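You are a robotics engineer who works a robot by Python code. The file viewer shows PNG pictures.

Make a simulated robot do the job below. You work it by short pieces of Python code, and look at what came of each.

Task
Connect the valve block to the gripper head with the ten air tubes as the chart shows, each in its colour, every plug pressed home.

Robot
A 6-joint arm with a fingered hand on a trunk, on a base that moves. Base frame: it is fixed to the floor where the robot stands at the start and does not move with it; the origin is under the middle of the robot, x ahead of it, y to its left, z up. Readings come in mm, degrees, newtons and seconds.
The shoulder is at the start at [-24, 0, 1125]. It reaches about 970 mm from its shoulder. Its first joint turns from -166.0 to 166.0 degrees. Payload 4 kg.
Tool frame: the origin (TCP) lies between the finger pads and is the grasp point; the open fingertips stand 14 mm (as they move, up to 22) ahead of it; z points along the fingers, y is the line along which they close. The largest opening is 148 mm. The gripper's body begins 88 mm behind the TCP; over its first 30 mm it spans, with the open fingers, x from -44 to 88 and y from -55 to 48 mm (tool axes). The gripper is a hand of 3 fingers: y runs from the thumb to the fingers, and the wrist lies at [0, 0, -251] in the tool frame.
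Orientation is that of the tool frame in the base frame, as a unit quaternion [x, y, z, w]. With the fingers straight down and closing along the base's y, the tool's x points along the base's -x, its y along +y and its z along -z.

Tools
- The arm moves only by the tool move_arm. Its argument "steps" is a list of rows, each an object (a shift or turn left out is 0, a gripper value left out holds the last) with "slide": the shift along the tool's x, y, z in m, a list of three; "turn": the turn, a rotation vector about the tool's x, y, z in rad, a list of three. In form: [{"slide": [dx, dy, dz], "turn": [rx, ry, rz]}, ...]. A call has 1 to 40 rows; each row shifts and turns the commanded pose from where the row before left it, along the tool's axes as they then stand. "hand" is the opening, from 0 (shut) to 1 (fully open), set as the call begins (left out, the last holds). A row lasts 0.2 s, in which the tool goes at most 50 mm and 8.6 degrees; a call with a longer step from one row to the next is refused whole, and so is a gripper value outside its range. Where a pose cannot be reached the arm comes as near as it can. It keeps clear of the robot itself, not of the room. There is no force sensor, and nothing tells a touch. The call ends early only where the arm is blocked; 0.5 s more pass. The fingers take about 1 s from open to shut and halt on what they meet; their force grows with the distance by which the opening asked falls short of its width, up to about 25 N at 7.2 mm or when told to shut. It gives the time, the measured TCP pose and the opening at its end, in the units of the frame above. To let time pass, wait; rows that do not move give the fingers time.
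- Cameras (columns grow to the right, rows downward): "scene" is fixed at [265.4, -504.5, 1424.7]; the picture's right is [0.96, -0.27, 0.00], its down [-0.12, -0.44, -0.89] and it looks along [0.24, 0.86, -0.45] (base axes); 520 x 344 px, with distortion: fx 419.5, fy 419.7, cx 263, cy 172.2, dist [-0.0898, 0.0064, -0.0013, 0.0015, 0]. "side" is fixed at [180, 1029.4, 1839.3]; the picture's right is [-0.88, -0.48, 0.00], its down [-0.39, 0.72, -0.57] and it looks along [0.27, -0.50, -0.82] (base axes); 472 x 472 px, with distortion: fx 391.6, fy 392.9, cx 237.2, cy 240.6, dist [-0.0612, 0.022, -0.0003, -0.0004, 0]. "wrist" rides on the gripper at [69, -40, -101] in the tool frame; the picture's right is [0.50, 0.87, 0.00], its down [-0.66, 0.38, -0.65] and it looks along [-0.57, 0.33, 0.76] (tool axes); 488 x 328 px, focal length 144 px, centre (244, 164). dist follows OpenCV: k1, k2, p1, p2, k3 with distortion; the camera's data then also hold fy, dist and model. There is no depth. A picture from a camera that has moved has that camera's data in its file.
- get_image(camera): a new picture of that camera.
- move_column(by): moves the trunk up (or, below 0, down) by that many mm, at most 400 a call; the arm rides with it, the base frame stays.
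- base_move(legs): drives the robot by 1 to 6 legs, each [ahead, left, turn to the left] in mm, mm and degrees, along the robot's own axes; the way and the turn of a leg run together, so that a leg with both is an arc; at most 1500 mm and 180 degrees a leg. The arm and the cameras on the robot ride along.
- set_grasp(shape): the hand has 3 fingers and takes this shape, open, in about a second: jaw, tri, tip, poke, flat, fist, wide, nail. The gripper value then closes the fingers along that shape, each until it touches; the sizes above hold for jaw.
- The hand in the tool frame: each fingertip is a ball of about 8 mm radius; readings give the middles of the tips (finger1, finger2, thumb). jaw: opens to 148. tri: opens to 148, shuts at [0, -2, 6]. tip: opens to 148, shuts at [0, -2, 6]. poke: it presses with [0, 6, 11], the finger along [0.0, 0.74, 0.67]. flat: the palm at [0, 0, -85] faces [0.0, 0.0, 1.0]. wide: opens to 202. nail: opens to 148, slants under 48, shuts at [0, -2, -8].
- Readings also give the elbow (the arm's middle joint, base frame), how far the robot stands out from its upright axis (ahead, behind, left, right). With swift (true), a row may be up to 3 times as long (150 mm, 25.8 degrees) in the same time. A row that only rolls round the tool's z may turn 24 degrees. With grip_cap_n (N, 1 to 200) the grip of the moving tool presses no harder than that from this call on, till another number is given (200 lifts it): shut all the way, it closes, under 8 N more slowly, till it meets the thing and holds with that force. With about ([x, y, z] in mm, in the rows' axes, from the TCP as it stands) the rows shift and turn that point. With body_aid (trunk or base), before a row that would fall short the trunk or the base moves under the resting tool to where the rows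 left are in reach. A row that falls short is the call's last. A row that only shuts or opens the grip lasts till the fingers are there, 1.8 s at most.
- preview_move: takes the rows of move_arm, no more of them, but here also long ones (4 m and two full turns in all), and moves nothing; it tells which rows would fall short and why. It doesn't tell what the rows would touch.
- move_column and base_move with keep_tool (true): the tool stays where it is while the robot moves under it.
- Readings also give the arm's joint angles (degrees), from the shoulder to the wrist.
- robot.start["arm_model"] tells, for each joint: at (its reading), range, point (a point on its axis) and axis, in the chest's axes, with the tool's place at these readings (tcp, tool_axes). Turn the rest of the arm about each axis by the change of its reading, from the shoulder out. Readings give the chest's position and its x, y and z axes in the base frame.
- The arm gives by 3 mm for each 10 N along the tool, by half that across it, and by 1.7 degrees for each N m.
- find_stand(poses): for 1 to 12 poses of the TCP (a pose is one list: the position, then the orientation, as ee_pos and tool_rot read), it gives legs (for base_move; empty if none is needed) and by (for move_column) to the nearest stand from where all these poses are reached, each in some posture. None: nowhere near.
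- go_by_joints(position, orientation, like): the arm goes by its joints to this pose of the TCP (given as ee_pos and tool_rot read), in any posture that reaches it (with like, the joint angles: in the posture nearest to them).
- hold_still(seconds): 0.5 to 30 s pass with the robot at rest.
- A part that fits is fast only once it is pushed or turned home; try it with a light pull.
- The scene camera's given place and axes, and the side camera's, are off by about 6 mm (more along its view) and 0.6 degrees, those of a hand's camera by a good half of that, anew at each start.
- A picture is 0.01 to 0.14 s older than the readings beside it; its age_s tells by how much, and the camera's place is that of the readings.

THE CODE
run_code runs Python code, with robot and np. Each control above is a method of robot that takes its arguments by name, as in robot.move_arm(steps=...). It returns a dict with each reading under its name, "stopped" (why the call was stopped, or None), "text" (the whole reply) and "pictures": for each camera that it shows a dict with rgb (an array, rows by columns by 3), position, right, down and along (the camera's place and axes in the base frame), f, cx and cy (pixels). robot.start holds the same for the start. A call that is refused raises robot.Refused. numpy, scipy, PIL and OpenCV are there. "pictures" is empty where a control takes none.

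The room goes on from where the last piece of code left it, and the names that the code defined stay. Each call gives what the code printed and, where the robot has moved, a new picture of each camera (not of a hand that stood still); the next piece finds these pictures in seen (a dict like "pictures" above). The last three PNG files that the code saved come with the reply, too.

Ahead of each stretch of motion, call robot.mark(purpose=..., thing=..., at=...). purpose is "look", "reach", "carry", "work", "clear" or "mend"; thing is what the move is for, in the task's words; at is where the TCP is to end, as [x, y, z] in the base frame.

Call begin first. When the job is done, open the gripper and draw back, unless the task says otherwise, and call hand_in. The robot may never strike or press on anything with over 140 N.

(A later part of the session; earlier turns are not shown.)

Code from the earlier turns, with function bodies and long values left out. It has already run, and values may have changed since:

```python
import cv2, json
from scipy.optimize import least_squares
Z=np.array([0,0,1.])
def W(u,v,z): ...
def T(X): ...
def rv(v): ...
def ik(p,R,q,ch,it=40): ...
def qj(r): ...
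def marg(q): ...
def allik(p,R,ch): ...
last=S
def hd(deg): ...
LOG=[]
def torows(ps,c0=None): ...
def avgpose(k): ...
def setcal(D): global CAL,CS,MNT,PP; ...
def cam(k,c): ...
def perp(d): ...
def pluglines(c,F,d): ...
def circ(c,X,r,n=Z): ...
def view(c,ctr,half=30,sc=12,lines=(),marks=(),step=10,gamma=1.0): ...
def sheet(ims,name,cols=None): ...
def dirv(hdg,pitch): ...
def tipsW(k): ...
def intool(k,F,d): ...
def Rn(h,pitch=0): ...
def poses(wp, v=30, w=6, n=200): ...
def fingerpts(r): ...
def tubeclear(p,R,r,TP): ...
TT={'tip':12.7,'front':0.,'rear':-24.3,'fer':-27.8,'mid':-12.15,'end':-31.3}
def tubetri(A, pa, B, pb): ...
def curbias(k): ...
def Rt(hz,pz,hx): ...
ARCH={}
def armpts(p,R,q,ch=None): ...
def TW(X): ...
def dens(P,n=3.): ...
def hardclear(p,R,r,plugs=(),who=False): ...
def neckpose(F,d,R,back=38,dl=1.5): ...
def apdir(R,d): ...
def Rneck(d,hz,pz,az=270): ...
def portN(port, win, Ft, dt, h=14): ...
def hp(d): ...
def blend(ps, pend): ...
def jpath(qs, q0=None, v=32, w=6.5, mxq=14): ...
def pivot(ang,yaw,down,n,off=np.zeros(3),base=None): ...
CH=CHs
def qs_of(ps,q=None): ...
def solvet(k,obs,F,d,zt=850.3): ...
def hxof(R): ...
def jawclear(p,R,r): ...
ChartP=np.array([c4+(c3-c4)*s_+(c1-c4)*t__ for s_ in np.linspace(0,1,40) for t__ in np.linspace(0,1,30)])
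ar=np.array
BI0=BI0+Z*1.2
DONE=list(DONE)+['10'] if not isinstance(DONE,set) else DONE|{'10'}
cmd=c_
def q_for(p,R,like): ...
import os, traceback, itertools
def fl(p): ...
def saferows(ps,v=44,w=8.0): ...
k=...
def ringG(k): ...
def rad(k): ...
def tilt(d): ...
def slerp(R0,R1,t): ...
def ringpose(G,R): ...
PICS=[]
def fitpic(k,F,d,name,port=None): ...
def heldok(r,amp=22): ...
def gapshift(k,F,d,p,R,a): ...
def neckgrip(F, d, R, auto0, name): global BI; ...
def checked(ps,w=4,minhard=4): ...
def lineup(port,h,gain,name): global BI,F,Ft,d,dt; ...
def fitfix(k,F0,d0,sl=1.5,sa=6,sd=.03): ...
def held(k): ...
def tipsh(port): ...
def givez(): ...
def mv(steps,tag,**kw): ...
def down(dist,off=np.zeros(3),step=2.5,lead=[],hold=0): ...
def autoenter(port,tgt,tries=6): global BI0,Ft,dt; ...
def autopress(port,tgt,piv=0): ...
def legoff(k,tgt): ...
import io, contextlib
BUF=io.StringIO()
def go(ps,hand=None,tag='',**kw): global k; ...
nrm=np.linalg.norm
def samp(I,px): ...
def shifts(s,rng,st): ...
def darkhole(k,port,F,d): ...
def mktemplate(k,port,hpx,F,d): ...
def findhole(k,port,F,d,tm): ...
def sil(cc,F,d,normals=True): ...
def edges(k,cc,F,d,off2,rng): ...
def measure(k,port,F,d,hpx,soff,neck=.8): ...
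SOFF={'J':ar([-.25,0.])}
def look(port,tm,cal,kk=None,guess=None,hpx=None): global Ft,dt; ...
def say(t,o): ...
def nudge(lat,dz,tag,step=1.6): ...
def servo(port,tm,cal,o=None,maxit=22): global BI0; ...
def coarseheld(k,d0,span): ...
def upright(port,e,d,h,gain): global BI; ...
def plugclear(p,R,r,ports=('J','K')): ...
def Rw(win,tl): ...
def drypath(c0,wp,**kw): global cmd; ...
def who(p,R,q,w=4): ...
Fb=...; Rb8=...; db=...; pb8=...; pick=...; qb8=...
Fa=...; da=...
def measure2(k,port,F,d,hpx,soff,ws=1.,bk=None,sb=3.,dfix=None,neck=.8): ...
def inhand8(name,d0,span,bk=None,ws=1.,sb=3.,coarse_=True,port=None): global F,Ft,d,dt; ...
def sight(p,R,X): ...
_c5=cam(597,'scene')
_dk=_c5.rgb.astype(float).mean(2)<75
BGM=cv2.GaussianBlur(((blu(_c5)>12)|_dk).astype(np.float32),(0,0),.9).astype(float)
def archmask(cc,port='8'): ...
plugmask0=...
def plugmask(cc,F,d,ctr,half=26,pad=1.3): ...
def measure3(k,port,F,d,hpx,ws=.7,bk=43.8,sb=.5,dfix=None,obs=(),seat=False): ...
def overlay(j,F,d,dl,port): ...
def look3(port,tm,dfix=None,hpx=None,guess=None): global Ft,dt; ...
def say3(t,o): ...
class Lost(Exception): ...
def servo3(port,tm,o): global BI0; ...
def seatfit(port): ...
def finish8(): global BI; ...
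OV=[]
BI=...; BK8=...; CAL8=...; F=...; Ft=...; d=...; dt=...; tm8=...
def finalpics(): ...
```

View /workdir/runs/start0/src.txt

```text
     1	def rec(r,tag=''):
     2	    global last,CH
     3	    last=r; CH=chest(r)
     4	    e={'tag':tag,'r':{k:v for k,v in r.items() if k!='pictures'},'cmd':(cmd[0].copy(),cmd[1].copy()),'pics':dict(r.get('pictures',{}))}
     5	    LOG.append(e); return len(LOG)-1
     6	
     7	def run(ps,hand=None,tag='',force=False,quiet=False,**kw):
     8	    global cmd,HAND
     9	    ok,md,cl,q=check(ps,verbose=not quiet)
    10	    if not ok or md>32 or (not force and cl[0]<0): raise RuntimeError('path not ok %s %s %s %s'%(ok,md,cl,q.round()))
    11	    for i in range(0,len(ps),40):
    12	        seg=ps[i:i+40]; args=dict(steps=torows(seg),**kw)
    13	        if hand is not None: args['hand']=float(hand); HAND=hand
    14	        r=robot.move_arm(**args); cmd=(seg[-1][0].copy(),seg[-1][1].copy()); k=rec(r,tag)
    15	        if r['stopped'] or np.linalg.norm(np.array(r['ee_pos'])-cmd[0])>16:
    16	            report(r); print(r['text']); cmd=(pose(r)[0]-BI,pose(r)[1]); raise RuntimeError('stopped')
    17	    report(r); return k
    18	
    19	def torows(ps,c0=None):
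    20	    p,R=c0 or cmd; rows=[]
    21	    for pp,RR in ps:
    22	        rows.append({'slide':[float(x) for x in R.T@(pp-p)/1000],'turn':[float(x) for x in lg(R.T@RR)]}); p,R=pp,RR
    23	    return rows
    24	
    25	def curbias(k): return avgpose(k)[0]-LOG[k]['cmd'][0]
    26	
    27	def avgpose(k):
    28	    e=LOG[k]; p,R=pose(e['r']); c=Cam(e['pics']['wrist']); R2=c.R.T@MR; p2=c.p-R2@MP; p3,R3=fk(qj(e['r']),chest(e['r']))[:2]
    29	    return (p+p3+p2*.6)/2.6, Rot.from_matrix([R,R2,R3,R3]).mean().as_matrix()
    30	
    31	def tipsW(k):
    32	    p,R=avgpose(k); return p+np.array(LOG[k]['r']['fingertips'])@R.T
    33	
    34	def cam(k,c):
    35	    if c=='wrist': return mkw(*avgpose(k),MNT,pic(k,c))
    36	    o=CS[c].copy(); o.rgb=pic(k,c); return o
    37	
    38	def hv(ks,port,half=20,sc=16,gam=.6,zz=8):
    39	    ims=[]
    40	    for kk in ks:
    41	        cc=cam(kk,'wrist'); ims.append(view(cc,cc.proj(PP[port]+Z*zz),half,sc,pluglines(cc,PP[port],-Z),gamma=gam,step=2))
    42	    sheet(ims,'a.png',3 if len(ks)>2 else len(ks))
    43	
    44	def pluglines(c,F,d):
    45	    out=[]; a,b=perp(d); th=np.linspace(0,2*np.pi,25)
    46	    for s0,s1,r in plugsegs():
    47	        n=np.cross(d,F-c.p); n/=np.linalg.norm(n)
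    48	        for sg in (1,-1): out.append(c.proj(np.array([F+d*s0+sg*r*n,F+d*s1+sg*r*n])))
    49	        if r!=PL['rc']:
    50	            for s in (s0,s1): out.append(c.proj(F+d*s+r*(np.outer(np.cos(th),a)+np.outer(np.sin(th),b))))
    51	    return out
    52	
    53	def circ(c,X,r,n=Z):
    54	    a,b=perp(n); th=np.linspace(0,2*np.pi,37); return c.proj(X+r*(np.outer(np.cos(th),a)+np.outer(np.sin(th),b)))
    55	
    56	def hardclear(p,R,r,plugs=(),who=False):
    57	    H=np.vstack([fingerpts(r),[[0,0,-150,38],[0,0,-200,42],[0,0,-250,55]]]); X=T(p+H[:,:3]@R.T); o=[]
    58	    bx=[('head',(448,-58,850),(551,250,906)),('rail',(440,-66,850),(567,258,872)),('valve',(650,-43,850),(781,228,941)),('vbase',(648,-50,850),(775,238,897)),('table',(335,-500,818),(1040,690,850.3))]
    59	    for n,P in PP.items():
    60	        t=T(P); bx.append((n,t-[8,8,9],t+[8,8,0]))
    61	    for n,lo,hi in bx: e=np.linalg.norm(np.maximum(0,np.maximum(np.array(lo)-X,X-np.array(hi))),axis=1)-H[:,3]; o.append((e.min(),n,int(e.argmin())))
    62	    for n in plugs:
    63	        t=T(PP[n]); dz=np.maximum(0,X[:,2]-t[2]-28); e=np.hypot(np.hypot(X[:,0]-t[0],X[:,1]-t[1]),dz)-6.5-H[:,3]; o.append((e.min(),'plug'+n,int(e.argmin())))
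    64	    m=min(o); return (round(float(m[0]),1),m[1],'f%d.%d'%(m[2]//19,m[2]%19)) if who else m[0]
    65	
    66	def hp(d): return round(float(hdg_(d))),round(float(np.degrees(np.arcsin(np.clip(d[2],-1,1)))))
    67	
    68	def hxof(R):
    69	    y=T(R[:,1]); return (np.degrees(np.arctan2(-y[1],-y[0]))-90)%360
    70	
    71	def perp(d):
    72	    a=np.cross(d,[0,0,1.]) if abs(d[2])<.9 else np.cross(d,[1.,0,0]); a/=np.linalg.norm(a); return a,np.cross(d,a)
    73	
    74	def resample(D,v=40,w=7,ease=True):
    75	    P=np.array([d[0] for d in D]); Rs=Rot.from_matrix([d[1] for d in D])
    76	    c=np.r_[0,np.cumsum(np.maximum(np.linalg.norm(np.diff(P,axis=0),axis=1)/v,np.degrees((Rs[1:]*Rs[:-1].inv()).magnitude())/w)+1e-9)]
    77	    n=max(1,int(np.ceil(c[-1]))); wts=np.ones(n)
    78	    if ease and c[-1]>2:
    79	        wts=np.r_[.5,np.ones(max(1,int(np.ceil(c[-1]-1.35)))),.6,.25]
    80	    s=np.clip(np.cumsum(wts)/wts.sum()*c[-1],0,c[-1])
    81	    Pp=np.stack([np.interp(s,c,P[:,i]) for i in range(3)],1); Rr=Slerp(c,Rs)(s).as_matrix()
    82	    return list(zip(Pp,Rr))
    83	
    84	def blend(ps,pend):
    85	    # spread the change of the arm's offset over the rows so that the last row is pend
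    86	    dp=pend[0]-ps[-1][0]; dr=lg(pend[1]@ps[-1][1].T); n=len(ps); return [(p_+dp*(i+1)/n,rv(dr*(i+1)/n)@R_) for i,(p_,R_) in enumerate(ps)]
    87	
    88	def armpts(p,R,q,ch=None):
    89	    pts=fk(q,ch or CH)[2]; return np.array([np.r_[pts[2]+(pts[4]-pts[2])*a,52] for a in np.linspace(0,1,9)]+[np.r_[p-R[:,2]*z,r] for z,r in [(150,36),(190,40),(225,48)]])
    90	
    91	def Rn(h,pitch=0):
    92	    d=hd(h); R=np.stack([d,np.cross(-Z,d),-Z],1); return rv(np.cross(d,Z)*np.radians(pitch))@R
    93	
    94	
```

View /workdir/runs/start0/over8.png

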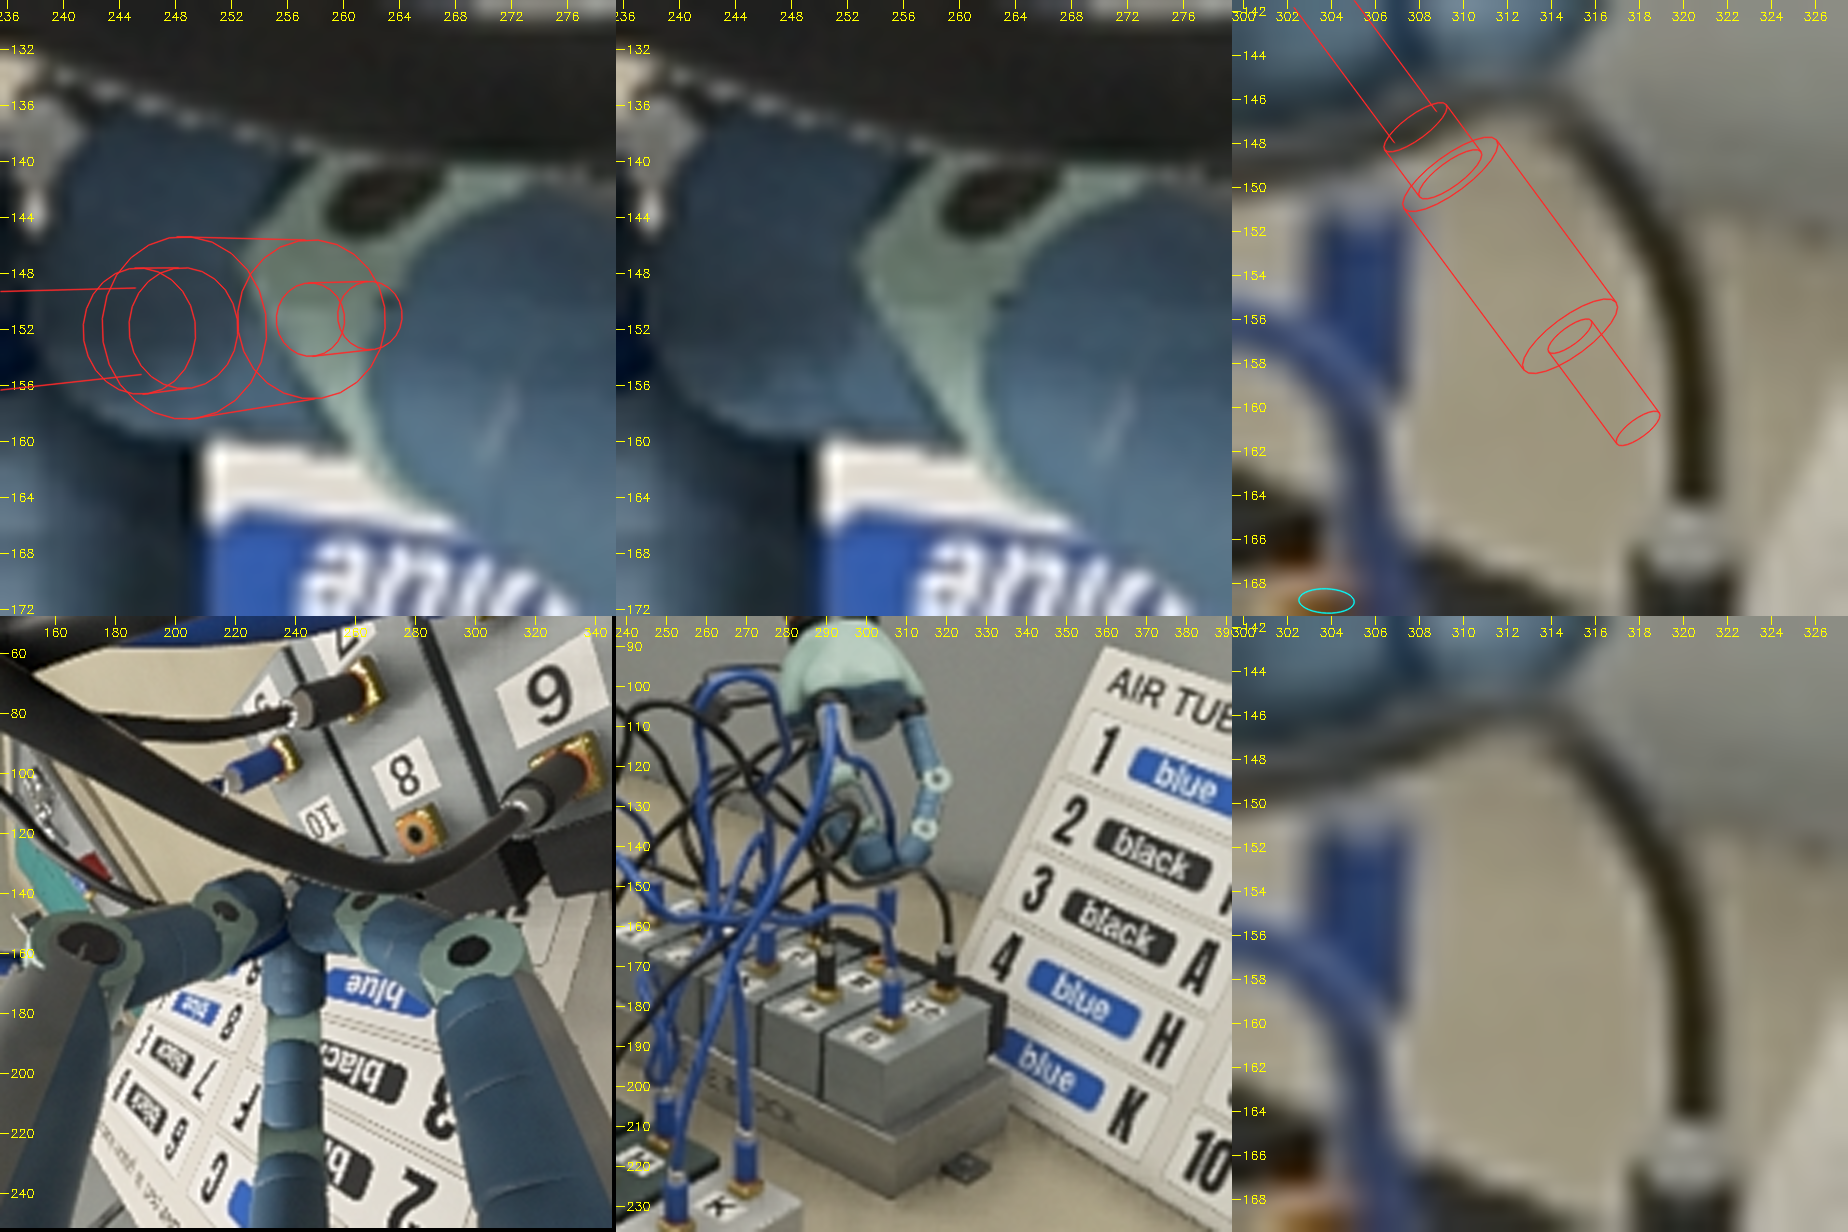

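View /workdir/runs/start0/src2.txt

```text
     1	def check(ps,q=None,ch=None,verbose=True):
     2	    q=qj(last) if q is None else q; ch=ch or CH; mm=1e9; md=0; cl=(1e9,''); okk=True; j5=1e9
     3	    for p,R in ps:
     4	        q2,ok=ik(p,R,q,ch)
     5	        if abs(q2[4])<3: q2=q2+np.array([0,0,0,1,0,-1])*(q[3]-q2[3]); ok=True
     6	        okk&=ok; md=max(md,np.abs(q2-q).max()); q=q2; mm=min(mm,marg(q).min()); cl=min(cl,clear(p,R,q,ch)); j5=min(j5,abs(q[4]))
     7	    if verbose: print('rows',len(ps),'ik',okk,'margin %.0f maxdq %.0f min|j5| %.0f'%(mm,md,j5),'clear %.0f %s'%cl,'q',q.round())
     8	    return okk and mm>0.5,md,cl,q
     9	
    10	def mk10b(nh,GJ,EI,mu=.35,turn=180.):
    11	    r=Rod(EI=EI,mp=.068,w=2.3e-4,GJ=GJ,mu=mu,turn=turn); r.L=r.L.copy(); r.L[1:-1]*=.97; r.setcurve(curL,T(hd(100))); r.obs=allobs(); r.hand=hardset(); X0=r.X()
    12	    def pinf(X,G_,K): G_[-2]+=.05*(X[-2]-[517,-11,911]); K[-2]+=.05*np.eye(3)
    13	    for t in np.linspace(0,1,6)[1:]:
    14	        a=100+(nh-100)*t; n_=T(hd(a)); r.ends[0]=(T(PP['G'])+[0,0,14],np.stack([n_,np.cross(Z,n_),Z],1),5000.); r.relax(6,extra=pinf)
    15	    for _ in range(8): r.relax(8,extra=pinf)
    16	    X=r.X(); e=np.linalg.norm(X[2:-2,None]-T(LoopG)[None],axis=2).min(1); return r,np.sqrt((e**2).mean()),.05*(X[-2]-[517,-11,911])
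    17	
    18	def simway(r,i,way,step=10,free=False,kp=.5,ko=.15,show=True,keep=None):
    19	    r=r.copy(); X=r.X(); c0=(X[i]+X[i+1])/2; e=X[i+1]-X[i]; L=np.linalg.norm(e)
    20	    P=np.array([list(c0)+list(e/L*40)]+[list(w[:3])+list(T(dirv(w[3],w[4]))*40) for w in way],float); t=np.r_[0,np.cumsum(np.linalg.norm(np.diff(P,axis=0),axis=1))]
    21	    Q=PchipInterpolator(t,P)(np.linspace(0,t[-1],int(t[-1]/step)+2)); tr=[]
    22	    for q in list(Q)+[Q[-1]]*3:
    23	        e=q[3:]/np.linalg.norm(q[3:])*L
    24	        def pinf(X,G_,K):
    25	            m=(X[i]+X[i+1])/2-q[:3]; dd=X[i+1]-X[i]-e
    26	            G_[i]+=kp*m/2-ko*dd; G_[i+1]+=kp*m/2+ko*dd; K[i]+=(kp/2+ko)*np.eye(3); K[i+1]+=(kp/2+ko)*np.eye(3)
    27	        r.relax(10,extra=pinf); X=r.X(); tr.append((q[:3].round().astype(int).tolist(),X[-1].round().astype(int).tolist(),round(float(np.linalg.norm(kp*((X[i]+X[i+1])/2-q[:3]))),2)))
    28	        if keep is not None: keep.append(TW(X))
    29	    if show:
    30	        for x in tr[::3]: print('   ',x)
    31	    F_,d_=plugof(r,1); print(way[-1],'held',T(F_).round(),hp(d_),'tan',hp(TW(X[i+1]-X[i])/L),'F',tr[-1][2])
    32	    if free:
    33	        for _ in range(30): r.relax(8)
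    34	        F_,d_=plugof(r,1); X=r.X(); print('      ->',T(F_).round(),hp(d_),'kink',X[14].round(),'step %.2f'%r.step)
    35	    return r
    36	
    37	def pin1(r,way,step=12,kp=.3,free=True,show=True):
    38	    r=r.copy(); X=r.X(); c0=X[-1]-(X[-1]-X[-2])*20/45.3; e=(X[-1]-X[-2])/45.3; h0,p0=hp(TW(e))
    39	    P=np.array([list(c0)+[h0,p0]]+[list(w) for w in way],float); t=np.r_[0,np.cumsum(np.linalg.norm(np.diff(P,axis=0),axis=1))]; Q=PchipInterpolator(t,P)(np.linspace(0,t[-1],int(t[-1]/step)+2))
    40	    r.grip(1,1500.); C,Re,_=r.ends[1]; R0=np.stack([e,T(hd(h0+90)),np.cross(e,T(hd(h0+90)))],1); tr=[]
    41	    for q in list(Q)+[Q[-1]]*2:
    42	        e=T(dirv(q[3],q[4])); R1=np.stack([e,T(hd(q[3]+90)),np.cross(e,T(hd(q[3]+90)))],1); r.ends[1]=(q[:3]-8*e,R1@R0.T@Re,1500.); r.relax(12); tr.append(np.linalg.norm(r.M[1][1]))
    43	    X=r.X(); print(way[-1],'held: F %.2f'%tr[-1],'kink',X[14].round(),X[4:26:4].round().astype(int).tolist())
    44	    if free:
    45	        del r.ends[1]
    46	        for _ in range(30): r.relax(8)
    47	        F_,d_=plugof(r,1); X=r.X(); print('      ->',T(F_).round(),hp(d_),'kink',X[14].round(),X[4:26:4].round().astype(int).tolist(),'step %.2f'%r.step)
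    48	    return r
    49	
    50	def allik(p,R,ch):
    51	    out=[]
    52	    w=ch[1].T@(p-251*R[:,2]-ch[0]); az=-np.degrees(np.arctan2(w[1],w[0]-30))
    53	    for s in ([az,30,80,0,60,0],[az,30,80,90,60,0],[az,30,80,-90,60,0],[az,30,80,0,60,170]):
    54	        q,ok=ik(p,R,s,ch,60)
    55	        if ok:
    56	            q=wrap(q)
    57	            for qq in (q,wrap(q*[1,1,1,1,-1,1]+[0,0,0,180,0,180])):
    58	                qq,ok=ik(p,R,qq,ch)
    59	                if ok: out.append(wrap(qq))
    60	            break
    61	    return out
    62	
    63	def ik(p,R,q,ch,it=40):
    64	    q=np.array(q,float)
    65	    for k in range(it):
    66	        pp,RR,pts,axs=fk(q,ch); e=np.r_[p-pp,200*lg(R@RR.T)]
    67	        if np.linalg.norm(e)<0.05: return q,True
    68	        J=np.vstack([np.cross(axs,pp-pts).T,200*axs.T])
    69	        dq=np.linalg.solve(J.T@J+25*np.eye(6),J.T@e); m=np.abs(dq).max()
    70	        if m>0.4: dq*=0.4/m
    71	        q+=np.degrees(dq)
    72	    return q,False
    73	
    74	def marg(q): return np.minimum(q-RG[:,0],RG[:,1]-q)
    75	
    76	def chshift(du,dv=0):
    77	    c=copy.deepcopy(CH); 
    78	    return (c[0]+U*du+V*dv,)+tuple(c[1:])
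    79	
    80	def basego(u,v):
    81	    global cmd
    82	    b=curbias(len(LOG)-1); k=basemove(u,v,29.2,False); shot(k); p,R=avgpose(k); cmd=(p-b,R); LOG[k]['cmd']=(cmd[0].copy(),cmd[1].copy()); return k
    83	
    84	def tri2(obs):
    85	    A=np.zeros((3,3)); b=np.zeros(3)
    86	    for c_,px in obs: r=c_.ray(np.array(px,float)); r=r/np.linalg.norm(r); M=np.eye(3)-np.outer(r,r); A+=M; b+=M@c_.p
    87	    X=np.linalg.solve(A,b); print(T(X).round(1),[np.round(c_.proj(X)-px,1).tolist() for c_,px in obs]); return X
    88	
    89	def dirv(hdg,pitch): return hd(hdg)*np.cos(np.radians(pitch))+Z*np.sin(np.radians(pitch))
    90	
    91	def hd(deg): return U*np.cos(np.radians(deg))+V*np.sin(np.radians(deg))
    92	
    93	save Rot least_squares grid Cam tri un fitgrid W T top ortho rv lg fk ik chest qj pose wrap marg allik hd t2 CubicSpline PchipInterpolator RotationSpline Slerp rec dense resample torows handsph clear check report run plan shot at wcam_tool blob pic f avgpose mkw gridpts unpack setcal cam perp plugsegs pluglines circ view sheet bias gview Rins lean mid patch patches findport addports bundle grasppose chat basemove fingercaps occl silpts profile gimg edgescore minimize mkviews fittable toolaxes pick2 fit3d presspose rel fingerprior infit nailpose fitmulti dirv chuckpose tipsW chuckprior from2px intool yawpath arc tri2 Rn poses disc fingerpts Rz_ tabclear tubepts tubeclear bestchuck plugpts pathclear bestapp show centred tipsrel Rport overp inhand solvep vsport align show2 homeview tubetri crosspose hdg_ curbias Rt hxof densify posik jpath presshome pulltest archfit armpts archclear flat2 pickx yawed dropedge searchchuck chuckat chuckclose archmodel pens cost bestrest seq toedge reachable startin hardclear showflat flatc hp setshape pickn bent rollrows showp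 upright letgo skew Rod TW portR fitH KR plot3 pushsim KRm setgrip gripframe handobs carrysim gripat wposes hw tipsim dens bodyclear chucks rodplug freesim tubecarry hc appdir hcb basego tg pin qseq smoothq pr show3 start2 inport addarch qpose flatrod allobs crosssim plotL release portpose seat kinktrack Rhp crosssim2 rect crossposes look look2 laysim mkrod quiet laytry sc_f tri3 carrytest carry2 clr chuck midsim neckpose solven neckport fitanch Rwin necksim portN plugpose apdir neckgrip gz hv bestviews staged plugof simfirst simway onray hoverneck carryps simps doalign mouth enter rimfix push pullrelax Rneck necksearch fit2 dragtip cage fdt portopts sweepps gsearch standpose tview tiprad cmp2 qopts liftoff kview prev v3 gs bestoff reg rview fit3 fit4 fn relay bodypose fit5 drag holdpose gs2 curwin popts staged2 bestgrip simq hardobs stagedH simwayH gq hoverpath gojoints gs3 pathinfo singq fixq qof seatview popts2 blend press2 enterlos archlines bestgripA raised rate pivot pinmove gripsearch laid tipto pinclear ringsearch chshift gm ringpose cl lginfo ftdt qs_of hang plug_scene jrows solvet ringarc trial qsol plugtrack bsearch mk10 pin1 pinchpose lview hardset mk10b atS ringcands slidepath armcl rp jawclear legat ar rate2 qq bestneck fl q_for erf minclear hullsd cylpts handmask blu coarse bluefit fitheld fitlying tagof saferows go
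```

View /workdir/runs/start0/log.txt

```text
     1	299 off7 r23.0 z(345, -90) hx255 [559,89,1261]
     2	300 base r23.0 z(9, -90) hx255 [572,327,1260]
     3	301 nail ! 'wrist'
     4	302 hoverKink9 r23.1 z(267, -90) hx270 [421,576,876]
     5	303 downK9 r16.9 z(238, -90) hx270 [422,576,870]
     6	304 shutK9 r11.2 z(236, -90) hx270 [422,577,869]
     7	305 liftK9 r10.7 z(218, -90) hx270 [420,577,1106]
     8	306 hangK9 r10.7 z(249, -90) hx265 [373,562,1170]
     9	307 carryK9 r10.7 z(299, -90) hx90 [312,-163,1149]
    10	308 layK9 r10.6 z(275, -90) hx90 [528,-158,858]
    11	309 loosenK9 r19.8 z(290, -90) hx90 [527,-158,859]
    12	310 offK9 r19.8 z(171, -60) hx81 [366,-168,942]
    13	311 jaw r81.2 z(171, -60) hx81 [360,-166,930]
    14	312 hoverNeck9 r19.5 z(171, -58) hx81 [299,-151,860]
    15	313 ontoNeck9 r16.0 z(170, -58) hx82 [294,-148,846]
    16	314 shutNeck9 r6.8 z(171, -58) hx82 [294,-149,841]
    17	315 stroke9a r6.2 z(171, -58) hx81 [308,-155,849]
    18	316 up9 r8.1 z(163, -63) hx82 [311,-150,876]
    19	317 hoverNeck9b r19.7 z(146, -69) hx83 [299,-100,857]
    20	318 ontoNeck9b r16.7 z(146, -69) hx83 [297,-102,841]
    21	319 shutNeck9b r9.7 z(146, -69) hx83 [298,-102,841]
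    22	320 carry9a r6.5 z(223, -86) hx56 [369,-161,1010]
    23	321 carry9b r6.1 z(234, -51) hx321 [640,-129,1158]
    24	322 to9 r6.1 z(226, -48) hx313 9 tips[0.6,2.7,70.7] cmd[-3.9,5.9,76.3] b[6.2,-1.4,-5.8]
    25	323 align9 r6.1 z(227, -43) hx312 9 tips[-0.0,3.0,62.1] cmd[-4.3,6.3,66.3] b[6.0,-1.5,-4.6]
    26	324 in9 r5.8 z(227, -43) hx312 9 tips[-0.5,2.7,55.0] cmd[-4.2,5.6,56.9] b[5.9,-0.8,-2.8]
    27	325 rim9 r5.3 z(227, -43) hx312 9 tips[-3.2,0.7,54.1] cmd[-7.0,3.4,54.8] b[6.3,-0.3,-2.2]
    28	326 rim9b r6.2 z(226, -43) hx312 9 tips[-4.9,1.5,58.2] cmd[-9.0,4.4,62.3] b[6.5,-1.0,-4.8]
    29	327 in9b r6.2 z(226, -43) hx312 9 tips[-5.0,1.0,51.1] cmd[-9.0,4.4,53.3] b[6.3,-1.5,-2.9]
    30	328 push9 r5.9 z(227, -42) hx312 9 tips[1.2,2.4,46.4] cmd[-2.7,5.6,45.3] b[6.2,-1.3,-0.6]
    31	329 push9b r6.2 z(227, -43) hx311 9 tips[0.8,2.5,39.3] cmd[-2.7,5.0,34.8] b[6.2,0.1,1.8]
    32	330 push9c r5.9 z(227, -42) hx311 9 tips[-0.1,2.5,39.1] cmd[-2.7,5.0,30.8] b[6.3,0.8,4.4]
    33	331 pull9 r5.4 z(227, -43) hx312 9 tips[2.9,3.1,44.9] cmd[-2.7,5.0,48.7] b[7.4,-0.4,-5.3]
    34	332 open9 r20.7 z(227, -43) hx311 9 tips[4.9,4.2,42.1] cmd[-2.7,5.0,46.7] b[7.5,-1.2,-4.9]
    35	333 off9 r20.5 z(221, -80) hx45 [570,-176,1094]
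    36	334 nail ! 'wrist'
    37	335 hoverD r19.9 z(220, -90) hx93 [380,-194,880]
    38	336 downN r20.5 z(229, -90) hx93 [384,-193,857]
    39	337 shutN r15.0 z(250, -90) hx93 [384,-194,857]
    40	338 liftN r15.2 z(233, -90) hx93 [384,-193,872]
    41	339 relayD r13.3 z(102, -48) hx154 [596,-173,878]
    42	340 relayD2 r13.4 z(228, -70) hx358 [334,37,1071]
    43	341 relayD3 r13.2 z(245, -63) hx347 [373,108,877]
    44	342 relD r20.7 z(174, -68) hx23 [389,84,992]
    45	343 jaw ! 'wrist'
    46	344 hoverD2 r18.6 z(103, -52) hx80 [381,81,892]
    47	345 ontoNeckD r16.3 z(103, -52) hx80 [383,90,876]
    48	346 shutNeckD r8.8 z(103, -52) hx80 [385,90,875]
    49	347 ringD r12.8 z(104, -54) hx70 [377,94,884]
    50	348 ringD2 r12.8 z(118, -51) hx82 [380,94,883]
    51	349 shutNeckD2 r7.7 z(118, -51) hx82 [380,95,881]
    52	350 ringD3 r15.3 z(115, -50) hx81 [381,93,875]
    53	351 shutNeckD3 r9.6 z(115, -50) hx81 [381,93,876]
    54	352 carryD1 r11.0 z(286, -80) hx19 [471,182,1093]
    55	353 carryD2 r10.6 z(249, -51) hx351 D tips[2.4,0.5,71.3] cmd[-4.8,2.3,74.9] b[7.6,-1.1,-3.8]
    56	354 alignD r10.6 z(255, -53) hx346 D tips[0.5,2.6,57.0] cmd[-7.0,2.5,61.4] b[8.0,0.7,-4.5]
    57	355 inD r11.1 z(255, -53) hx346 D tips[0.3,-0.1,52.0] cmd[-6.4,1.1,55.3] b[7.5,-0.1,-3.8]
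    58	356 pushD r10.1 z(255, -53) hx346 D tips[-0.4,1.3,41.4] cmd[-6.7,1.3,42.3] b[6.9,2.1,-2.7]
    59	357 pushD r9.8 z(256, -53) hx346 D tips[1.0,2.1,35.5] cmd[-6.2,-0.0,31.3] b[7.3,5.1,0.5]
    60	358 steepD r11.6 z(255, -70) hx346 D tips[-0.5,0.1,46.9] cmd[-8.0,-1.0,51.0] b[7.5,0.7,-4.1]
    61	359 shutD r7.8 z(256, -70) hx346 D tips[-0.9,0.0,44.7] cmd[-8.0,-1.0,46.0] b[7.3,2.5,-1.5]
    62	360 pushD r7.3 z(256, -70) hx346 D tips[0.6,-0.2,36.4] cmd[-7.9,-0.5,32.0] b[8.7,3.2,3.2]
    63	361 pushD r7.5 z(256, -70) hx346 D tips[-1.2,-0.1,35.9] cmd[-7.9,-0.6,29.5] b[8.2,3.3,5.1]
    64	362 pullD r7.1 z(256, -70) hx346 D tips[-0.4,-0.7,41.8] cmd[-8.0,-0.5,44.2] b[7.6,0.7,-2.9]
    65	363 pullD2 r7.0 z(255, -70) hx346 D tips[0.1,-0.1,43.7] cmd[-8.0,-0.5,48.7] b[8.1,0.9,-5.5]
    66	364 relD2 r20.6 z(238, -85) hx20 [553,329,1069]
    67	365 nail ! 'wrist'
    68	366 hoverK6 r18.7 z(261, -90) hx187 [495,639,879]
    69	367 downK6 r18.7 z(281, -90) hx187 [489,640,858]
    70	368 shutK6 r10.4 z(36, -90) hx187 [490,641,858]
    71	369 liftK6 r9.5 z(352, -90) hx187 [476,599,1184]
    72	370 carryK6 r10.1 z(75, -90) hx336 [554,375,1156]
    73	371 layK6 r9.4 z(239, -72) hx330 [428,134,930]
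    74	372 relK6 r19.3 z(236, -88) hx340 [489,288,1048]
    75	373 jaw ! 'wrist'
    76	374 toB1 r25.1 z(31, -84) hx342 [505,322,979]
    77	375 hoverB r18.1 z(31, -52) hx358 [510,334,899]
    78	376 ontoNeckB r15.8 z(31, -52) hx358 [522,334,871]
    79	377 ringB r10.5 z(35, -52) hx358 [523,337,881]
    80	378 gripB r9.6 z(35, -52) hx358 [528,343,898]
    81	379 liftB r9.1 z(35, -52) hx358 [534,329,964]
    82	380 overB r8.8 z(114, -85) hx337 B tips[-1.2,-0.3,73.3] cmd[-8.6,-1.1,76.4] b[7.0,-0.5,-4.6]
    83	381 alignB r8.8 z(127, -83) hx337 B tips[-0.4,0.8,60.1] cmd[-7.4,-0.6,62.7] b[6.6,0.2,-4.2]
    84	382 inB r8.8 z(127, -83) hx337 B tips[0.2,0.7,52.9] cmd[-7.4,-1.2,54.5] b[7.3,0.7,-3.1]
    85	383 pushB r9.1 z(126, -83) hx337 B tips[0.5,-0.3,40.8] cmd[-7.6,-1.6,39.5] b[8.1,0.4,-0.8]
    86	384 pushB2 r9.1 z(124, -83) hx337 B tips[1.9,0.3,37.5] cmd[-7.5,-1.6,30.5] b[9.4,1.0,4.8]
    87	385 pullB r9.4 z(127, -83) hx337 B tips[0.1,0.1,43.5] cmd[-7.6,-1.6,46.5] b[7.5,0.8,-4.6]
    88	386 pullB2 r9.0 z(127, -83) hx337 B tips[0.2,-0.2,44.8] cmd[-7.6,-1.6,48.7] b[7.6,0.9,-5.6]
    89	387 offB r23.4 z(127, -83) hx337 [555,286,1003]
    90	388 hover6 r18.1 z(350, -51) hx349 [497,290,900]
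    91	389 onto6 r16.2 z(350, -51) hx349 [506,282,880]
    92	390 onto6b r14.4 z(350, -51) hx349 [517,277,881]
    93	391 ring6 r10.0 z(352, -51) hx340 [526,288,886]
    94	392 carry6a r10.0 z(29, -61) hx331 [560,305,954]
    95	393 carry6b r10.0 z(244, -90) hx312 [753,255,1061]
    96	394 carry6c r10.0 z(132, -82) hx321 6 tips[2.1,2.8,79.6] cmd[-9.2,3.0,84.3] b[9.8,-0.2,-6.2]
    97	395 align6 r10.0 z(129, -81) hx321 6 tips[-0.3,-0.3,69.5] cmd[-11.1,0.0,73.2] b[9.3,-0.4,-5.3]
    98	396 in6 r10.0 z(128, -81) hx321 6 tips[0.5,-0.7,62.2] cmd[-10.7,0.0,64.1] b[9.8,-0.8,-3.5]
    99	397 push6 r10.0 z(128, -81) hx321 6 tips[-1.1,-0.2,55.9] cmd[-11.0,0.5,55.1] b[8.5,-0.7,-0.7]
   100	398 slide6 r13.3 z(129, -81) hx321 6 tips[-2.1,-2.0,47.2] cmd[-10.5,0.4,51.6] b[8.7,-2.1,-4.5]
   101	399 push6b r9.4 z(128, -81) hx321 6 tips[-1.1,-0.3,38.9] cmd[-8.9,2.2,38.6] b[8.2,-1.2,1.3]
   102	400 push6 r9.4 z(127, -81) hx321 6 tips[-0.8,-0.2,37.6] cmd[-8.3,2.3,34.6] b[8.0,-1.3,4.0]
   103	401 pull6 r9.4 z(129, -81) hx321 6 tips[0.4,1.2,44.2] cmd[-8.4,2.3,52.1] b[9.3,-0.4,-6.1]
   104	402 pull6b r9.4 z(129, -81) hx321 6 tips[0.6,1.3,44.7] cmd[-8.4,2.3,53.7] b[9.5,-0.3,-7.2]
   105	403 off6 r22.6 z(202, -86) hx305 [782,146,1118]
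   106	404 nail ! 'wrist'
   107	405 hoverK3 r18.9 z(265, -90) hx158 [518,638,882]
   108	406 downK3 r18.4 z(246, -90) hx158 [520,636,858]
   109	407 shutK3 r10.9 z(321, -90) hx158 [522,638,857]
   110	408 liftK3 r10.6 z(242, -90) hx158 [482,540,1186]
   111	409 carryK3 r10.2 z(121, -90) hx334 [557,371,1159]
   112	410 layK3 r10.4 z(239, -72) hx331 [430,136,930]
   113	411 relK3 r19.0 z(30, -86) hx341 [487,311,1024]
   114	412 jaw r80.7 z(31, -86) hx341 [489,311,1009]
   115	413 ontoNeckA r16.0 z(31, -52) hx359 [523,334,877]
   116	414 edgeA r16.0 z(31, -52) hx359 [525,337,876]
   117	415 ringA r10.0 z(35, -52) hx3 [525,340,881]
   118	416 overA r9.7 z(131, -83) hx341 A tips[0.7,-0.4,75.7] cmd[-8.9,-0.8,78.2] b[9.0,-0.9,-4.2]
   119	417 alignA r9.7 z(260, -70) hx340 A tips[-0.6,4.5,62.7] cmd[-10.4,3.0,66.2] b[9.2,-0.4,-4.4]
   120	418 inA r9.7 z(260, -70) hx340 A tips[-0.7,2.2,54.7] cmd[-10.5,0.9,56.8] b[9.3,-0.6,-3.0]
   121	419 pushA r9.8 z(260, -70) hx340 A tips[-0.7,0.9,44.0] cmd[-9.8,0.3,42.8] b[8.9,-0.0,-0.2]
   122	420 pressA r9.6 z(260, -70) hx340 A tips[-0.6,1.3,37.3] cmd[-9.2,0.3,31.8] b[8.6,0.6,3.5]
   123	421 pressA2 r9.6 z(260, -70) hx340 A tips[0.0,1.2,37.2] cmd[-9.2,0.2,30.0] b[9.2,0.5,5.1]
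   124	422 pullA r9.8 z(260, -70) hx340 A tips[1.2,-0.9,44.8] cmd[-9.2,0.3,48.5] b[10.0,-1.8,-4.3]
   125	423 pullA2 r9.8 z(259, -70) hx340 A tips[2.0,0.8,46.6] cmd[-9.2,0.3,51.7] b[10.8,-1.1,-5.8]
   126	424 offA r21.3 z(260, -84) hx348 [499,304,999]
	< truncated lines 127-175 >
   176	474 pullC r7.5 z(291, -74) hx32 C tips[-0.9,-1.2,45.6] cmd[-9.5,1.3,51.2] b[9.3,-0.6,-6.7]
   177	475 openC r21.0 z(292, -74) hx32 C tips[-0.3,1.6,44.3] cmd[-9.5,1.3,48.7] b[8.8,0.1,-4.4]
   178	476 awayC r21.0 z(270, -76) hx10 [410,176,1020]
   179	477 base r21.0 z(269, -76) hx10 [323,87,1020]
   180	478 base r21.0 z(270, -76) hx10 [343,247,1020]
   181	479 hoverleg r16.7 z(58, -43) hx37 [394,124,915]
   182	480 downleg r16.7 z(58, -43) hx37 [410,131,888]
   183	481 ringleg r10.1 z(58, -43) hx37 [409,130,889]
   184	482 swingout r10.0 z(80, -43) hx59 [376,107,894]
   185	483 offleg r17.2 z(80, -43) hx59 [374,92,913]
   186	484 hoverleg r15.9 z(79, -40) hx60 [405,128,897]
   187	485 downleg r15.9 z(79, -40) hx60 [413,137,879]
   188	486 ringleg r11.9 z(79, -40) hx60 [401,145,886]
   189	487 firmleg r8.7 z(79, -40) hx60 [397,145,891]
   190	488 carry1a r9.0 z(201, -80) hx314 [572,343,1065]
   191	489 carry1b r9.0 z(211, -73) hx295 [684,200,1041]
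   192	490 align1 r9.0 z(225, -74) hx294 1 tips[0.3,1.7,80.2] cmd[-8.2,0.3,83.6] b[8.0,0.8,-5.3]
   193	491 in1 r9.0 z(225, -74) hx294 1 tips[0.2,0.8,72.0] cmd[-8.5,-0.5,74.1] b[8.2,0.8,-4.1]
   194	492 in1b r9.0 z(226, -74) hx294 1 tips[0.1,1.7,69.1] cmd[-8.5,-0.5,70.1] b[8.1,1.7,-3.0]
   195	493 slide1 r13.6 z(225, -74) hx294 1 tips[-1.8,-0.8,44.2] cmd[-8.6,-1.7,48.1] b[6.9,1.0,-4.2]
   196	494 centre1 r13.5 z(225, -74) hx294 1 tips[-6.1,-1.7,49.5] cmd[-12.6,-2.3,54.1] b[6.7,0.9,-4.8]
   197	495 ring1 r9.3 z(225, -74) hx294 1 tips[0.1,0.9,45.6] cmd[-7.6,-1.3,51.6] b[7.6,2.1,-6.3]
   198	496 reopen1 r16.3 z(226, -84) hx295 1 tips[-8.9,-3.4,40.8] cmd[-17.9,-5.0,46.1] b[9.0,1.6,-5.5]
   199	497 hoverneck1 r15.7 z(318, -50) hx49 [637,222,998]
   200	498 downneck r15.7 z(318, -50) hx49 [642,209,975]
   201	499 ring r9.8 z(318, -50) hx49 1 tips[-40.7,13.8,31.8] cmd[-44.6,12.0,33.6] b[5.3,1.9,-2.8]
   202	500 backoff r10.0 z(318, -50) hx49 [641,216,997]
   203	501 firm r9.3 z(318, -50) hx49 [640,216,997]
   204	502 over1 r9.5 z(229, -70) hx73 1 tips[-1.1,-0.1,68.4] cmd[-8.4,-1.7,70.5] b[7.6,1.1,-3.4]
   205	503 lock r9.5 z(229, -70) hx73 1 tips[-1.0,-0.1,68.4] cmd[-8.4,-1.7,70.5] b[7.7,1.0,-3.5]
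   206	504 align1 r9.5 z(227, -68) hx88 1 tips[-4.8,2.0,59.7] cmd[-11.7,0.1,62.0] b[7.2,1.5,-3.7]
   207	505 in1 r9.0 z(227, -68) hx88 1 tips[-2.2,0.7,52.8] cmd[-11.5,0.2,54.7] b[9.0,1.3,-3.2]
   208	506 push1 r9.3 z(227, -68) hx88 1 tips[-2.5,0.7,48.1] cmd[-10.2,-0.2,46.8] b[7.7,1.7,-0.6]
   209	507 piv1 r9.3 z(227, -77) hx90 1 tips[0.1,0.1,43.1] cmd[-7.4,-0.5,41.7] b[7.7,1.6,-0.5]
   210	508 press1 r9.4 z(228, -77) hx90 1 tips[0.8,-0.1,39.8] cmd[-7.3,-0.5,31.7] b[8.1,1.4,6.2]
   211	509 press1 r9.4 z(228, -77) hx90 1 tips[1.0,-0.1,39.8] cmd[-7.3,-0.5,29.5] b[8.2,1.4,8.4]
   212	510 pull1 r9.1 z(227, -77) hx90 1 tips[-0.2,-0.2,44.5] cmd[-7.4,-0.5,46.0] b[7.4,1.2,-3.0]
   213	511 pull1 r8.9 z(226, -77) hx90 1 tips[-0.2,-0.0,46.4] cmd[-7.4,-0.5,50.5] b[8.0,1.5,-5.5]
   214	512 off1 r20.8 z(230, -87) hx108 [721,350,1024]
   215	513 base r20.8 z(229, -87) hx107 [792,459,1023]
   216	514 nail ! 'wrist'
   217	515 hoverK10 r25.4 z(91, -90) hx115 [803,476,881]
   218	516 downN r19.5 z(0, -90) hx115 [806,478,858]
   219	517 shutN r10.1 z(16, -90) hx115 [807,478,857]
   220	518 liftK10 r10.5 z(241, -90) hx130 [541,442,1190]
   221	519 carryK10 r10.5 z(355, -90) hx206 [546,-176,1166]
   222	520 layK10 r10.3 z(121, -83) hx208 [433,53,932]
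   223	521 layK10b r10.3 z(121, -83) hx208 [444,73,934]
   224	522 relK10 r17.2 z(278, -70) hx205 [400,-135,956]
   225	523 jaw r80.7 z(278, -70) hx205 [401,-140,943]
   226	524 hoverNeckG r19.2 z(307, -52) hx209 [470,-147,897]
   227	525 ontoNeckG r15.6 z(307, -52) hx210 [477,-149,870]
   228	526 easeG r16.2 z(307, -52) hx209 [481,-145,877]
   229	527 ontoNeckG2 r16.1 z(307, -52) hx209 [485,-148,870]
   230	528 ringG r9.0 z(307, -52) hx210 [483,-150,882]
   231	529 carryGa r8.7 z(30, -73) hx158 [457,-55,987]
   232	530 overG r8.7 z(48, -63) hx146 G tips[0.4,-0.6,75.9] cmd[-5.8,-0.8,76.1] b[7.8,1.8,-1.8]
   233	531 sweepG r8.7 z(48, -63) hx146 G tips[-2.1,-0.1,61.8] cmd[-8.4,0.4,64.3] b[7.8,1.1,-4.0]
   234	532 inG r8.7 z(48, -63) hx146 G tips[-1.9,-0.7,56.7] cmd[-7.6,0.5,57.0] b[7.3,0.4,-2.0]
   235	533 rimG r8.7 z(48, -63) hx146 G tips[-1.0,2.6,55.5] cmd[-7.4,2.9,57.0] b[8.0,1.3,-3.2]
   236	534 pushG r8.3 z(48, -63) hx146 G tips[-0.1,-0.2,46.9] cmd[-6.7,1.1,46.0] b[7.7,-0.2,-1.1]
   237	535 pivG r8.0 z(48, -70) hx146 G tips[0.7,0.1,45.0] cmd[-6.8,1.3,38.0] b[8.2,-0.7,3.6]
   238	536 outG r8.4 z(48, -70) hx146 G tips[0.5,1.8,57.0] cmd[-6.8,1.3,60.0] b[8.4,0.8,-3.8]
   239	537 besideG r8.2 z(48, -70) hx146 J tips[-3.4,22.2,65.3] cmd[-10.9,22.3,68.0] b[8.8,0.6,-3.8]
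   240	538 sweepG2 r8.4 z(48, -64) hx135 G tips[-0.5,-0.4,64.5] cmd[-7.0,-1.7,67.0] b[7.8,1.9,-3.6]
   241	539 inG r8.4 z(48, -64) hx135 G tips[-0.2,-1.7,55.2] cmd[-6.3,-2.2,56.3] b[7.4,1.1,-2.2]
   242	540 pushG r7.9 z(48, -64) hx135 G tips[0.8,-1.4,45.2] cmd[-6.2,-1.2,43.3] b[8.2,-0.0,0.2]
   243	541 pivG2 r7.9 z(47, -70) hx135 G tips[0.8,-0.8,40.4] cmd[-6.7,0.6,36.2] b[8.6,-1.4,2.3]
   244	542 pressG r7.8 z(47, -71) hx135 G tips[2.2,-0.6,40.0] cmd[-6.7,1.0,31.2] b[8.8,-2.3,6.0]
   245	543 pullG r7.6 z(48, -71) hx135 G tips[1.1,-0.3,46.0] cmd[-7.2,-1.5,48.2] b[8.6,1.1,-3.8]
   246	544 pullG r7.6 z(48, -71) hx135 G tips[0.6,-0.1,46.5] cmd[-7.2,-1.5,51.2] b[8.5,1.2,-5.9]
   247	545 offG r20.0 z(48, -71) hx135 [445,-54,978]
   248	546 hoverX10 r24.4 z(115, -80) hx175 [535,-90,926]
   249	547 downX10 r24.4 z(115, -80) hx175 [534,-85,902]
   250	548 shutX10 r7.4 z(115, -80) hx175 [535,-85,905]
   251	549 hoverLoop r17.6 z(87, -82) hx14 [428,205,1008]
   252	550 ontoLoop r17.6 z(87, -82) hx14 [432,203,978]
   253	551 slideG r17.6 z(277, -41) hx18 [441,199,938]
   254	552 ringG2 r11.5 z(277, -41) hx18 [442,200,939]
   255	553 liftG1 r9.3 z(282, -88) hx15 [416,134,1130]
   256	554 liftG2 r9.2 z(130, -59) hx40 [413,104,1157]
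   257	555 frontG r9.2 z(178, -60) hx90 [367,25,1161]
   258	556 rightG r9.2 z(221, -65) hx157 [463,-121,1131]
   259	557 layG r8.5 z(215, -68) hx172 [597,-116,1040]
   260	558 relG r23.1 z(216, -68) hx172 [598,-114,1049]
   261	559 toNeck10 r19.6 z(192, -74) hx115 [477,-136,958]
   262	560 backG r19.4 z(213, -78) hx159 [639,-104,1035]
   263	561 toNeck10b r19.4 z(220, -75) hx139 [481,-128,963]
   264	562 freeLoop r19.4 z(201, -88) hx165 [504,-216,959]
   265	563 hoverLeg10 r15.9 z(342, -77) hx324 [431,-53,925]
   266	564 ontoLeg10 r15.9 z(341, -77) hx333 [437,-41,906]
   267	565 ringLeg10 r9.3 z(341, -77) hx333 [435,-49,920]
   268	566 carry10a r8.8 z(260, -61) hx97 [693,-105,1065]
   269	567 back10 r9.0 z(331, -76) hx338 [439,-98,914]
   270	568 open10t r17.0 z(331, -76) hx338 [440,-99,912]
   271	569 base r17.0 z(332, -76) hx338 [442,-100,912]
   272	570 ontoNeck10 r17.0 z(330, -76) hx315 [448,-113,889]
   273	571 ontoNeck10b r14.7 z(330, -76) hx315 [449,-107,884]
   274	572 ring10 r10.4 z(330, -76) hx315 [447,-112,893]
   275	573 carry10b r9.0 z(222, -60) hx78 [726,-52,1027]
   276	574 hover10 r9.0 z(218, -58) hx78 10 tips[-0.6,0.2,65.2] cmd[-6.7,1.4,66.6] b[5.6,-0.4,-3.1]
   277	575 align10 r9.0 z(218, -61) hx79 10 tips[-1.2,-0.8,61.5] cmd[-7.9,0.1,63.4] b[6.3,-0.1,-3.6]
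   278	576 in10 r9.0 z(218, -61) hx79 10 tips[-0.4,0.1,57.6] cmd[-8.3,-0.1,55.7] b[7.5,0.9,0.2]
   279	577 re10 r9.1 z(218, -61) hx79 10 tips[-1.0,-2.5,58.6] cmd[-9.1,-1.5,61.2] b[8.0,0.0,-4.1]
   280	578 in10b r9.1 z(218, -61) hx79 10 tips[-2.7,-1.4,55.7] cmd[-9.9,-1.1,55.7] b[7.1,0.8,-1.5]
   281	579 push10 r9.2 z(218, -60) hx79 10 tips[-0.9,-0.5,49.0] cmd[-8.7,-1.1,46.7] b[7.6,1.5,0.3]
   282	580 pivot10 r7.2 z(219, -70) hx81 10 tips[-1.2,0.3,45.4] cmd[-7.8,0.1,39.6] b[7.0,1.2,2.9]
   283	581 press10 r7.4 z(219, -70) hx81 10 tips[-0.8,0.4,39.8] cmd[-7.8,0.1,30.1] b[7.4,1.8,5.9]
   284	582 press10 r6.9 z(219, -70) hx81 10 tips[-0.2,1.1,39.5] cmd[-7.8,0.1,27.5] b[8.7,2.0,8.2]
   285	583 pull10 r6.9 z(218, -70) hx81 10 tips[0.0,1.1,44.2] cmd[-7.8,0.1,43.5] b[7.7,1.9,-1.9]
   286	584 pull10b r7.3 z(218, -70) hx81 10 tips[-0.4,0.1,46.1] cmd[-7.8,0.2,48.0] b[7.5,1.2,-4.2]
   287	585 pull10c r7.1 z(218, -70) hx81 10 tips[-0.4,-0.2,47.6] cmd[-7.8,0.2,51.2] b[7.5,0.6,-5.8]
   288	586 open10 r21.1 z(218, -70) hx81 10 tips[-0.8,0.3,45.4] cmd[-7.8,0.2,47.7] b[7.4,0.2,-2.3]
   289	587 clear10 r19.9 z(223, -78) hx80 [758,-27,1103]
   290	588 base r19.9 z(222, -78) hx80 [763,78,1102]
   291	589 nail r81.1 z(223, -78) hx80 [763,80,1103]
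   292	590 hoverK8 r18.9 z(251, -90) hx307 [787,360,880]
   293	591 downN8 r19.2 z(273, -90) hx307 [789,360,858]
   294	592 shutN8 r10.0 z(298, -90) hx307 [788,361,858]
   295	593 liftK8 r10.3 z(282, -90) hx350 [611,415,1199]
   296	594 carryK8 r10.1 z(296, -90) hx205 [579,-151,1157]
   297	595 layK8 r10.2 z(294, -90) hx212 [430,61,993]
   298	596 layK8b r10.2 z(224, -90) hx212 [440,69,963]
   299	597 relK8 r19.2 z(331, -90) hx212 [437,66,991]
   300	
```

View /workdir/runs/start0/moves.txt

```text
     1	t=1306.5 stop: None TCP(uvz) [485.9  -32.21 990.4 ] err(uvz) [ 6.47  1.09 -1.08] rot [-0.19  0.01  0.05] w 11.7 [[8.4, 5.3, 4.4], [-7.1, 5.1, 2.4], [-0.1, -11.4, 4.0]] q [ 45.  22. 107.  22.  60. 110.]
     2	t=1307.8 stop: None TCP(uvz) [484.43 -32.99 978.6 ] err(uvz) [ 5.67  1.17 -2.76] rot [-0.19  0.01  0.05] w 11.7 [[8.4, 5.3, 4.4], [-7.1, 5.1, 2.4], [-0.1, -11.4, 4.0]] q [ 45.  23. 108.  23.  59. 109.]
     3	t=1308.6 stop: None TCP(uvz) [484.2  -31.14 979.7 ] err(uvz) [ 5.81  1.6  -0.56] rot [-0.19  0.01  0.05] w 11.7 [[8.4, 5.3, 4.4], [-7.1, 5.1, 2.4], [-0.1, -11.4, 4.0]] q [ 45.  23. 108.  23.  59. 109.]
     4	t=1309.8 stop: None TCP(uvz) [483.94 -31.   973.7 ] err(uvz) [ 5.81  1.5  -1.93] rot [-0.19  0.01  0.05] w 11.7 [[6.6, 4.7, 3.3], [-7.1, 5.1, 2.4], [-0.1, -11.4, 4.0]] q [ 45.  23. 108.  23.  58. 109.]
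     5	t=1310.7 stop: None TCP(uvz) [484.   -31.72 971.5 ] err(uvz) [ 5.87  0.78 -1.43] rot [-0.19  0.01  0.05] w 11.1 [[6.6, 4.7, 3.3], [-7.1, 5.1, 2.4], [-0.1, -11.4, 4.0]] q [ 45.  23. 108.  23.  58. 109.]
     6	t=1311.8 stop: None TCP(uvz) [486.24 -32.63 964.9 ] err(uvz) [ 6.51  0.98 -0.03] rot [-0.12 -0.08  0.03] w 10.3 [[6.6, 4.7, 3.3], [-5.3, 4.7, 2.7], [-0.7, -9.4, 3.9]] q [ 45.  24. 108.  23.  57. 108.]
     7	t=1313.5 stop: None TCP(uvz) [485.86 -33.1  958.9 ] err(uvz) [5.62 0.37 1.97] rot [-0.12 -0.08  0.03] w 10.4 [[7.4, 5.8, 4.4], [-5.3, 4.7, 2.7], [-0.7, -9.4, 3.9]] q [ 44.  25. 108.  24.  56. 108.]
     8	t=1315.0 stop: None TCP(uvz) [487.38 -34.07 957.3 ] err(uvz) [ 6.63 -0.83  6.37] rot [-0.12 -0.08  0.03] w 12.1 [[7.4, 5.8, 4.4], [-5.3, 4.7, 2.7], [-0.7, -9.4, 3.9]] q [ 44.  25. 108.  24.  56. 108.]
     9	t=1316.1 stop: None TCP(uvz) [486.11 -34.28 954.7 ] err(uvz) [ 5.23 -1.62  7.54] rot [-0.4  -0.26 -0.11] w 12.0 [[7.3, 5.0, 3.8], [-5.3, 4.7, 2.7], [0.1, -10.9, 4.1]] q [ 44.  25. 108.  24.  56. 108.]
    10	t=1316.9 stop: None TCP(uvz) [485.16 -33.52 953.6 ] err(uvz) [ 4.2  -1.8   8.57] rot [-0.4  -0.26 -0.11] w 11.3 [[6.1, 4.6, 2.9], [-6.9, 3.2, 2.5], [0.1, -12.0, 5.8]] q [ 44.  26. 108.  24.  56. 108.]
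    11	t=1317.8 stop: None TCP(uvz) [485.91 -33.82 953.  ] err(uvz) [ 4.67 -2.42  9.97] rot [-0.4  -0.26 -0.11] w 11.6 [[6.1, 4.6, 2.9], [-6.9, 3.2, 2.5], [0.1, -12.0, 5.8]] q [ 44.  26. 108.  24.  55. 108.]
    12	t=1319.1 stop: None TCP(uvz) [485.45 -32.19 958.7 ] err(uvz) [ 4.21 -0.79 -0.55] rot [-0.25  0.1   0.06] w 8.8 [[7.4, 4.8, 3.4], [-8.1, 5.1, 4.6], [0.6, -12.8, 5.9]] q [ 44.  25. 108.  24.  56. 108.]
    13	t=1319.9 stop: None TCP(uvz) [485.79 -31.58 960.  ] err(uvz) [ 4.55 -0.18 -3.75] rot [-0.32  0.2   0.08] w 8.0 [[8.6, 4.0, 4.8], [-6.5, 4.8, 3.7], [0.6, -12.8, 5.9]] q [ 44.  24. 108.  24.  57. 108.]
    14	t=1320.8 stop: None TCP(uvz) [486.74 -29.48 958.1 ] err(uvz) [ 5.5   1.92 -2.65] rot [-0.18  0.04 -0.1 ] w 26.5 [[17.5, 11.2, 6.5], [-18.3, 10.7, 6.0], [0.6, -21.2, 6.3]] q [ 44.  25. 108.  24.  56. 108.]
    15	t=1323.2 stop: None TCP(uvz) [ 476.63 -140.07  984.2 ] err(uvz) [ 5.89  1.43 -2.92] rot [-0.13  0.16 -0.15] w 26.3 [[17.5, 11.2, 6.5], [-18.3, 10.7, 6.0], [0.6, -21.2, 6.3]] q [ 55.  18. 117.  42.  34.  78.]
    16	(248.5, 200) [484. -23. 991.] 0.2
    17	(244, 192) [ 485.   -9. 1004.] 0.1
    18	(236, 186) [ 481.   10. 1012.] 0.1
    19	(222, 183) [ 472.   44. 1010.] 0.0
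    20	(208, 183.5) [462.  80. 999.] 0.1
    21	(198, 188) [453. 105. 981.] 0.1
    22	t=1325.8 stop: None TCP(uvz) [511.13 -99.23 918.5 ] err(uvz) [ 6.24 -0.68 -2.77] rot [0.2  0.06 0.05] w 14.9 [[12.8, 7.8, 6.9], [-12.7, 7.8, 5.7], [-1.1, -15.9, 6.6]] q [ 45.  23. 122.  52.  19.  51.]
    23	t=1327.3 stop: None TCP(uvz) [518.33 -92.73 898.9 ] err(uvz) [ 5.99  0.12 -1.22] rot [0.2  0.06 0.05] w 14.9 [[12.8, 7.8, 6.9], [-12.7, 7.8, 5.7], [-1.1, -15.9, 6.6]] q [ 44.  26. 122.  59.  17.  45.]
    24	t=1328.9 stop: None TCP(uvz) [ 514.42 -101.54  903.  ] err(uvz) [ 6.07 -0.67 -2.48] rot [0.04 0.05 0.03] w 7.9 [[7.3, 3.4, 4.3], [-9.9, 6.0, 5.5], [0.0, -11.0, 6.1]] q [ 45.  26. 121.  56.  18.  47.]
    25	t=1331.3 stop: None TCP(uvz) [ 558.92 -148.53  980.5 ] err(uvz) [ 5.25 -0.34 -2.05] rot [-0.25 -0.18 -0.39] w 6.5 [[4.3, 4.4, 2.8], [-9.3, 4.2, 5.3], [0.3, -9.7, 5.3]] q [41. 27. 96.  4. 43. 73.]
    26	t=1336.7 stop: None TCP(uvz) [ 735.82   42.89 1059.1 ] err(uvz) [ 6.39  0.49 -0.67] rot [ 0.09 -0.31  0.03] w 2.2 [[5.8, 4.2, 4.7], [-9.9, 5.9, 7.1], [0.2, -10.9, 7.2]] q [ 11.  48.  43. -13.  94.  -2.]
    27	t=1338.6 stop: None TCP(uvz) [ 742.11   49.8  1023.2 ] err(uvz) [ 7.04 -0.81 -2.43] rot [ 0.27  0.03 -0.04] w 2.2 [[5.8, 4.2, 4.7], [-9.9, 5.9, 7.1], [0.2, -10.9, 7.2]] q [  2.  56.  42. -37.  97. -21.]
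    28	
```

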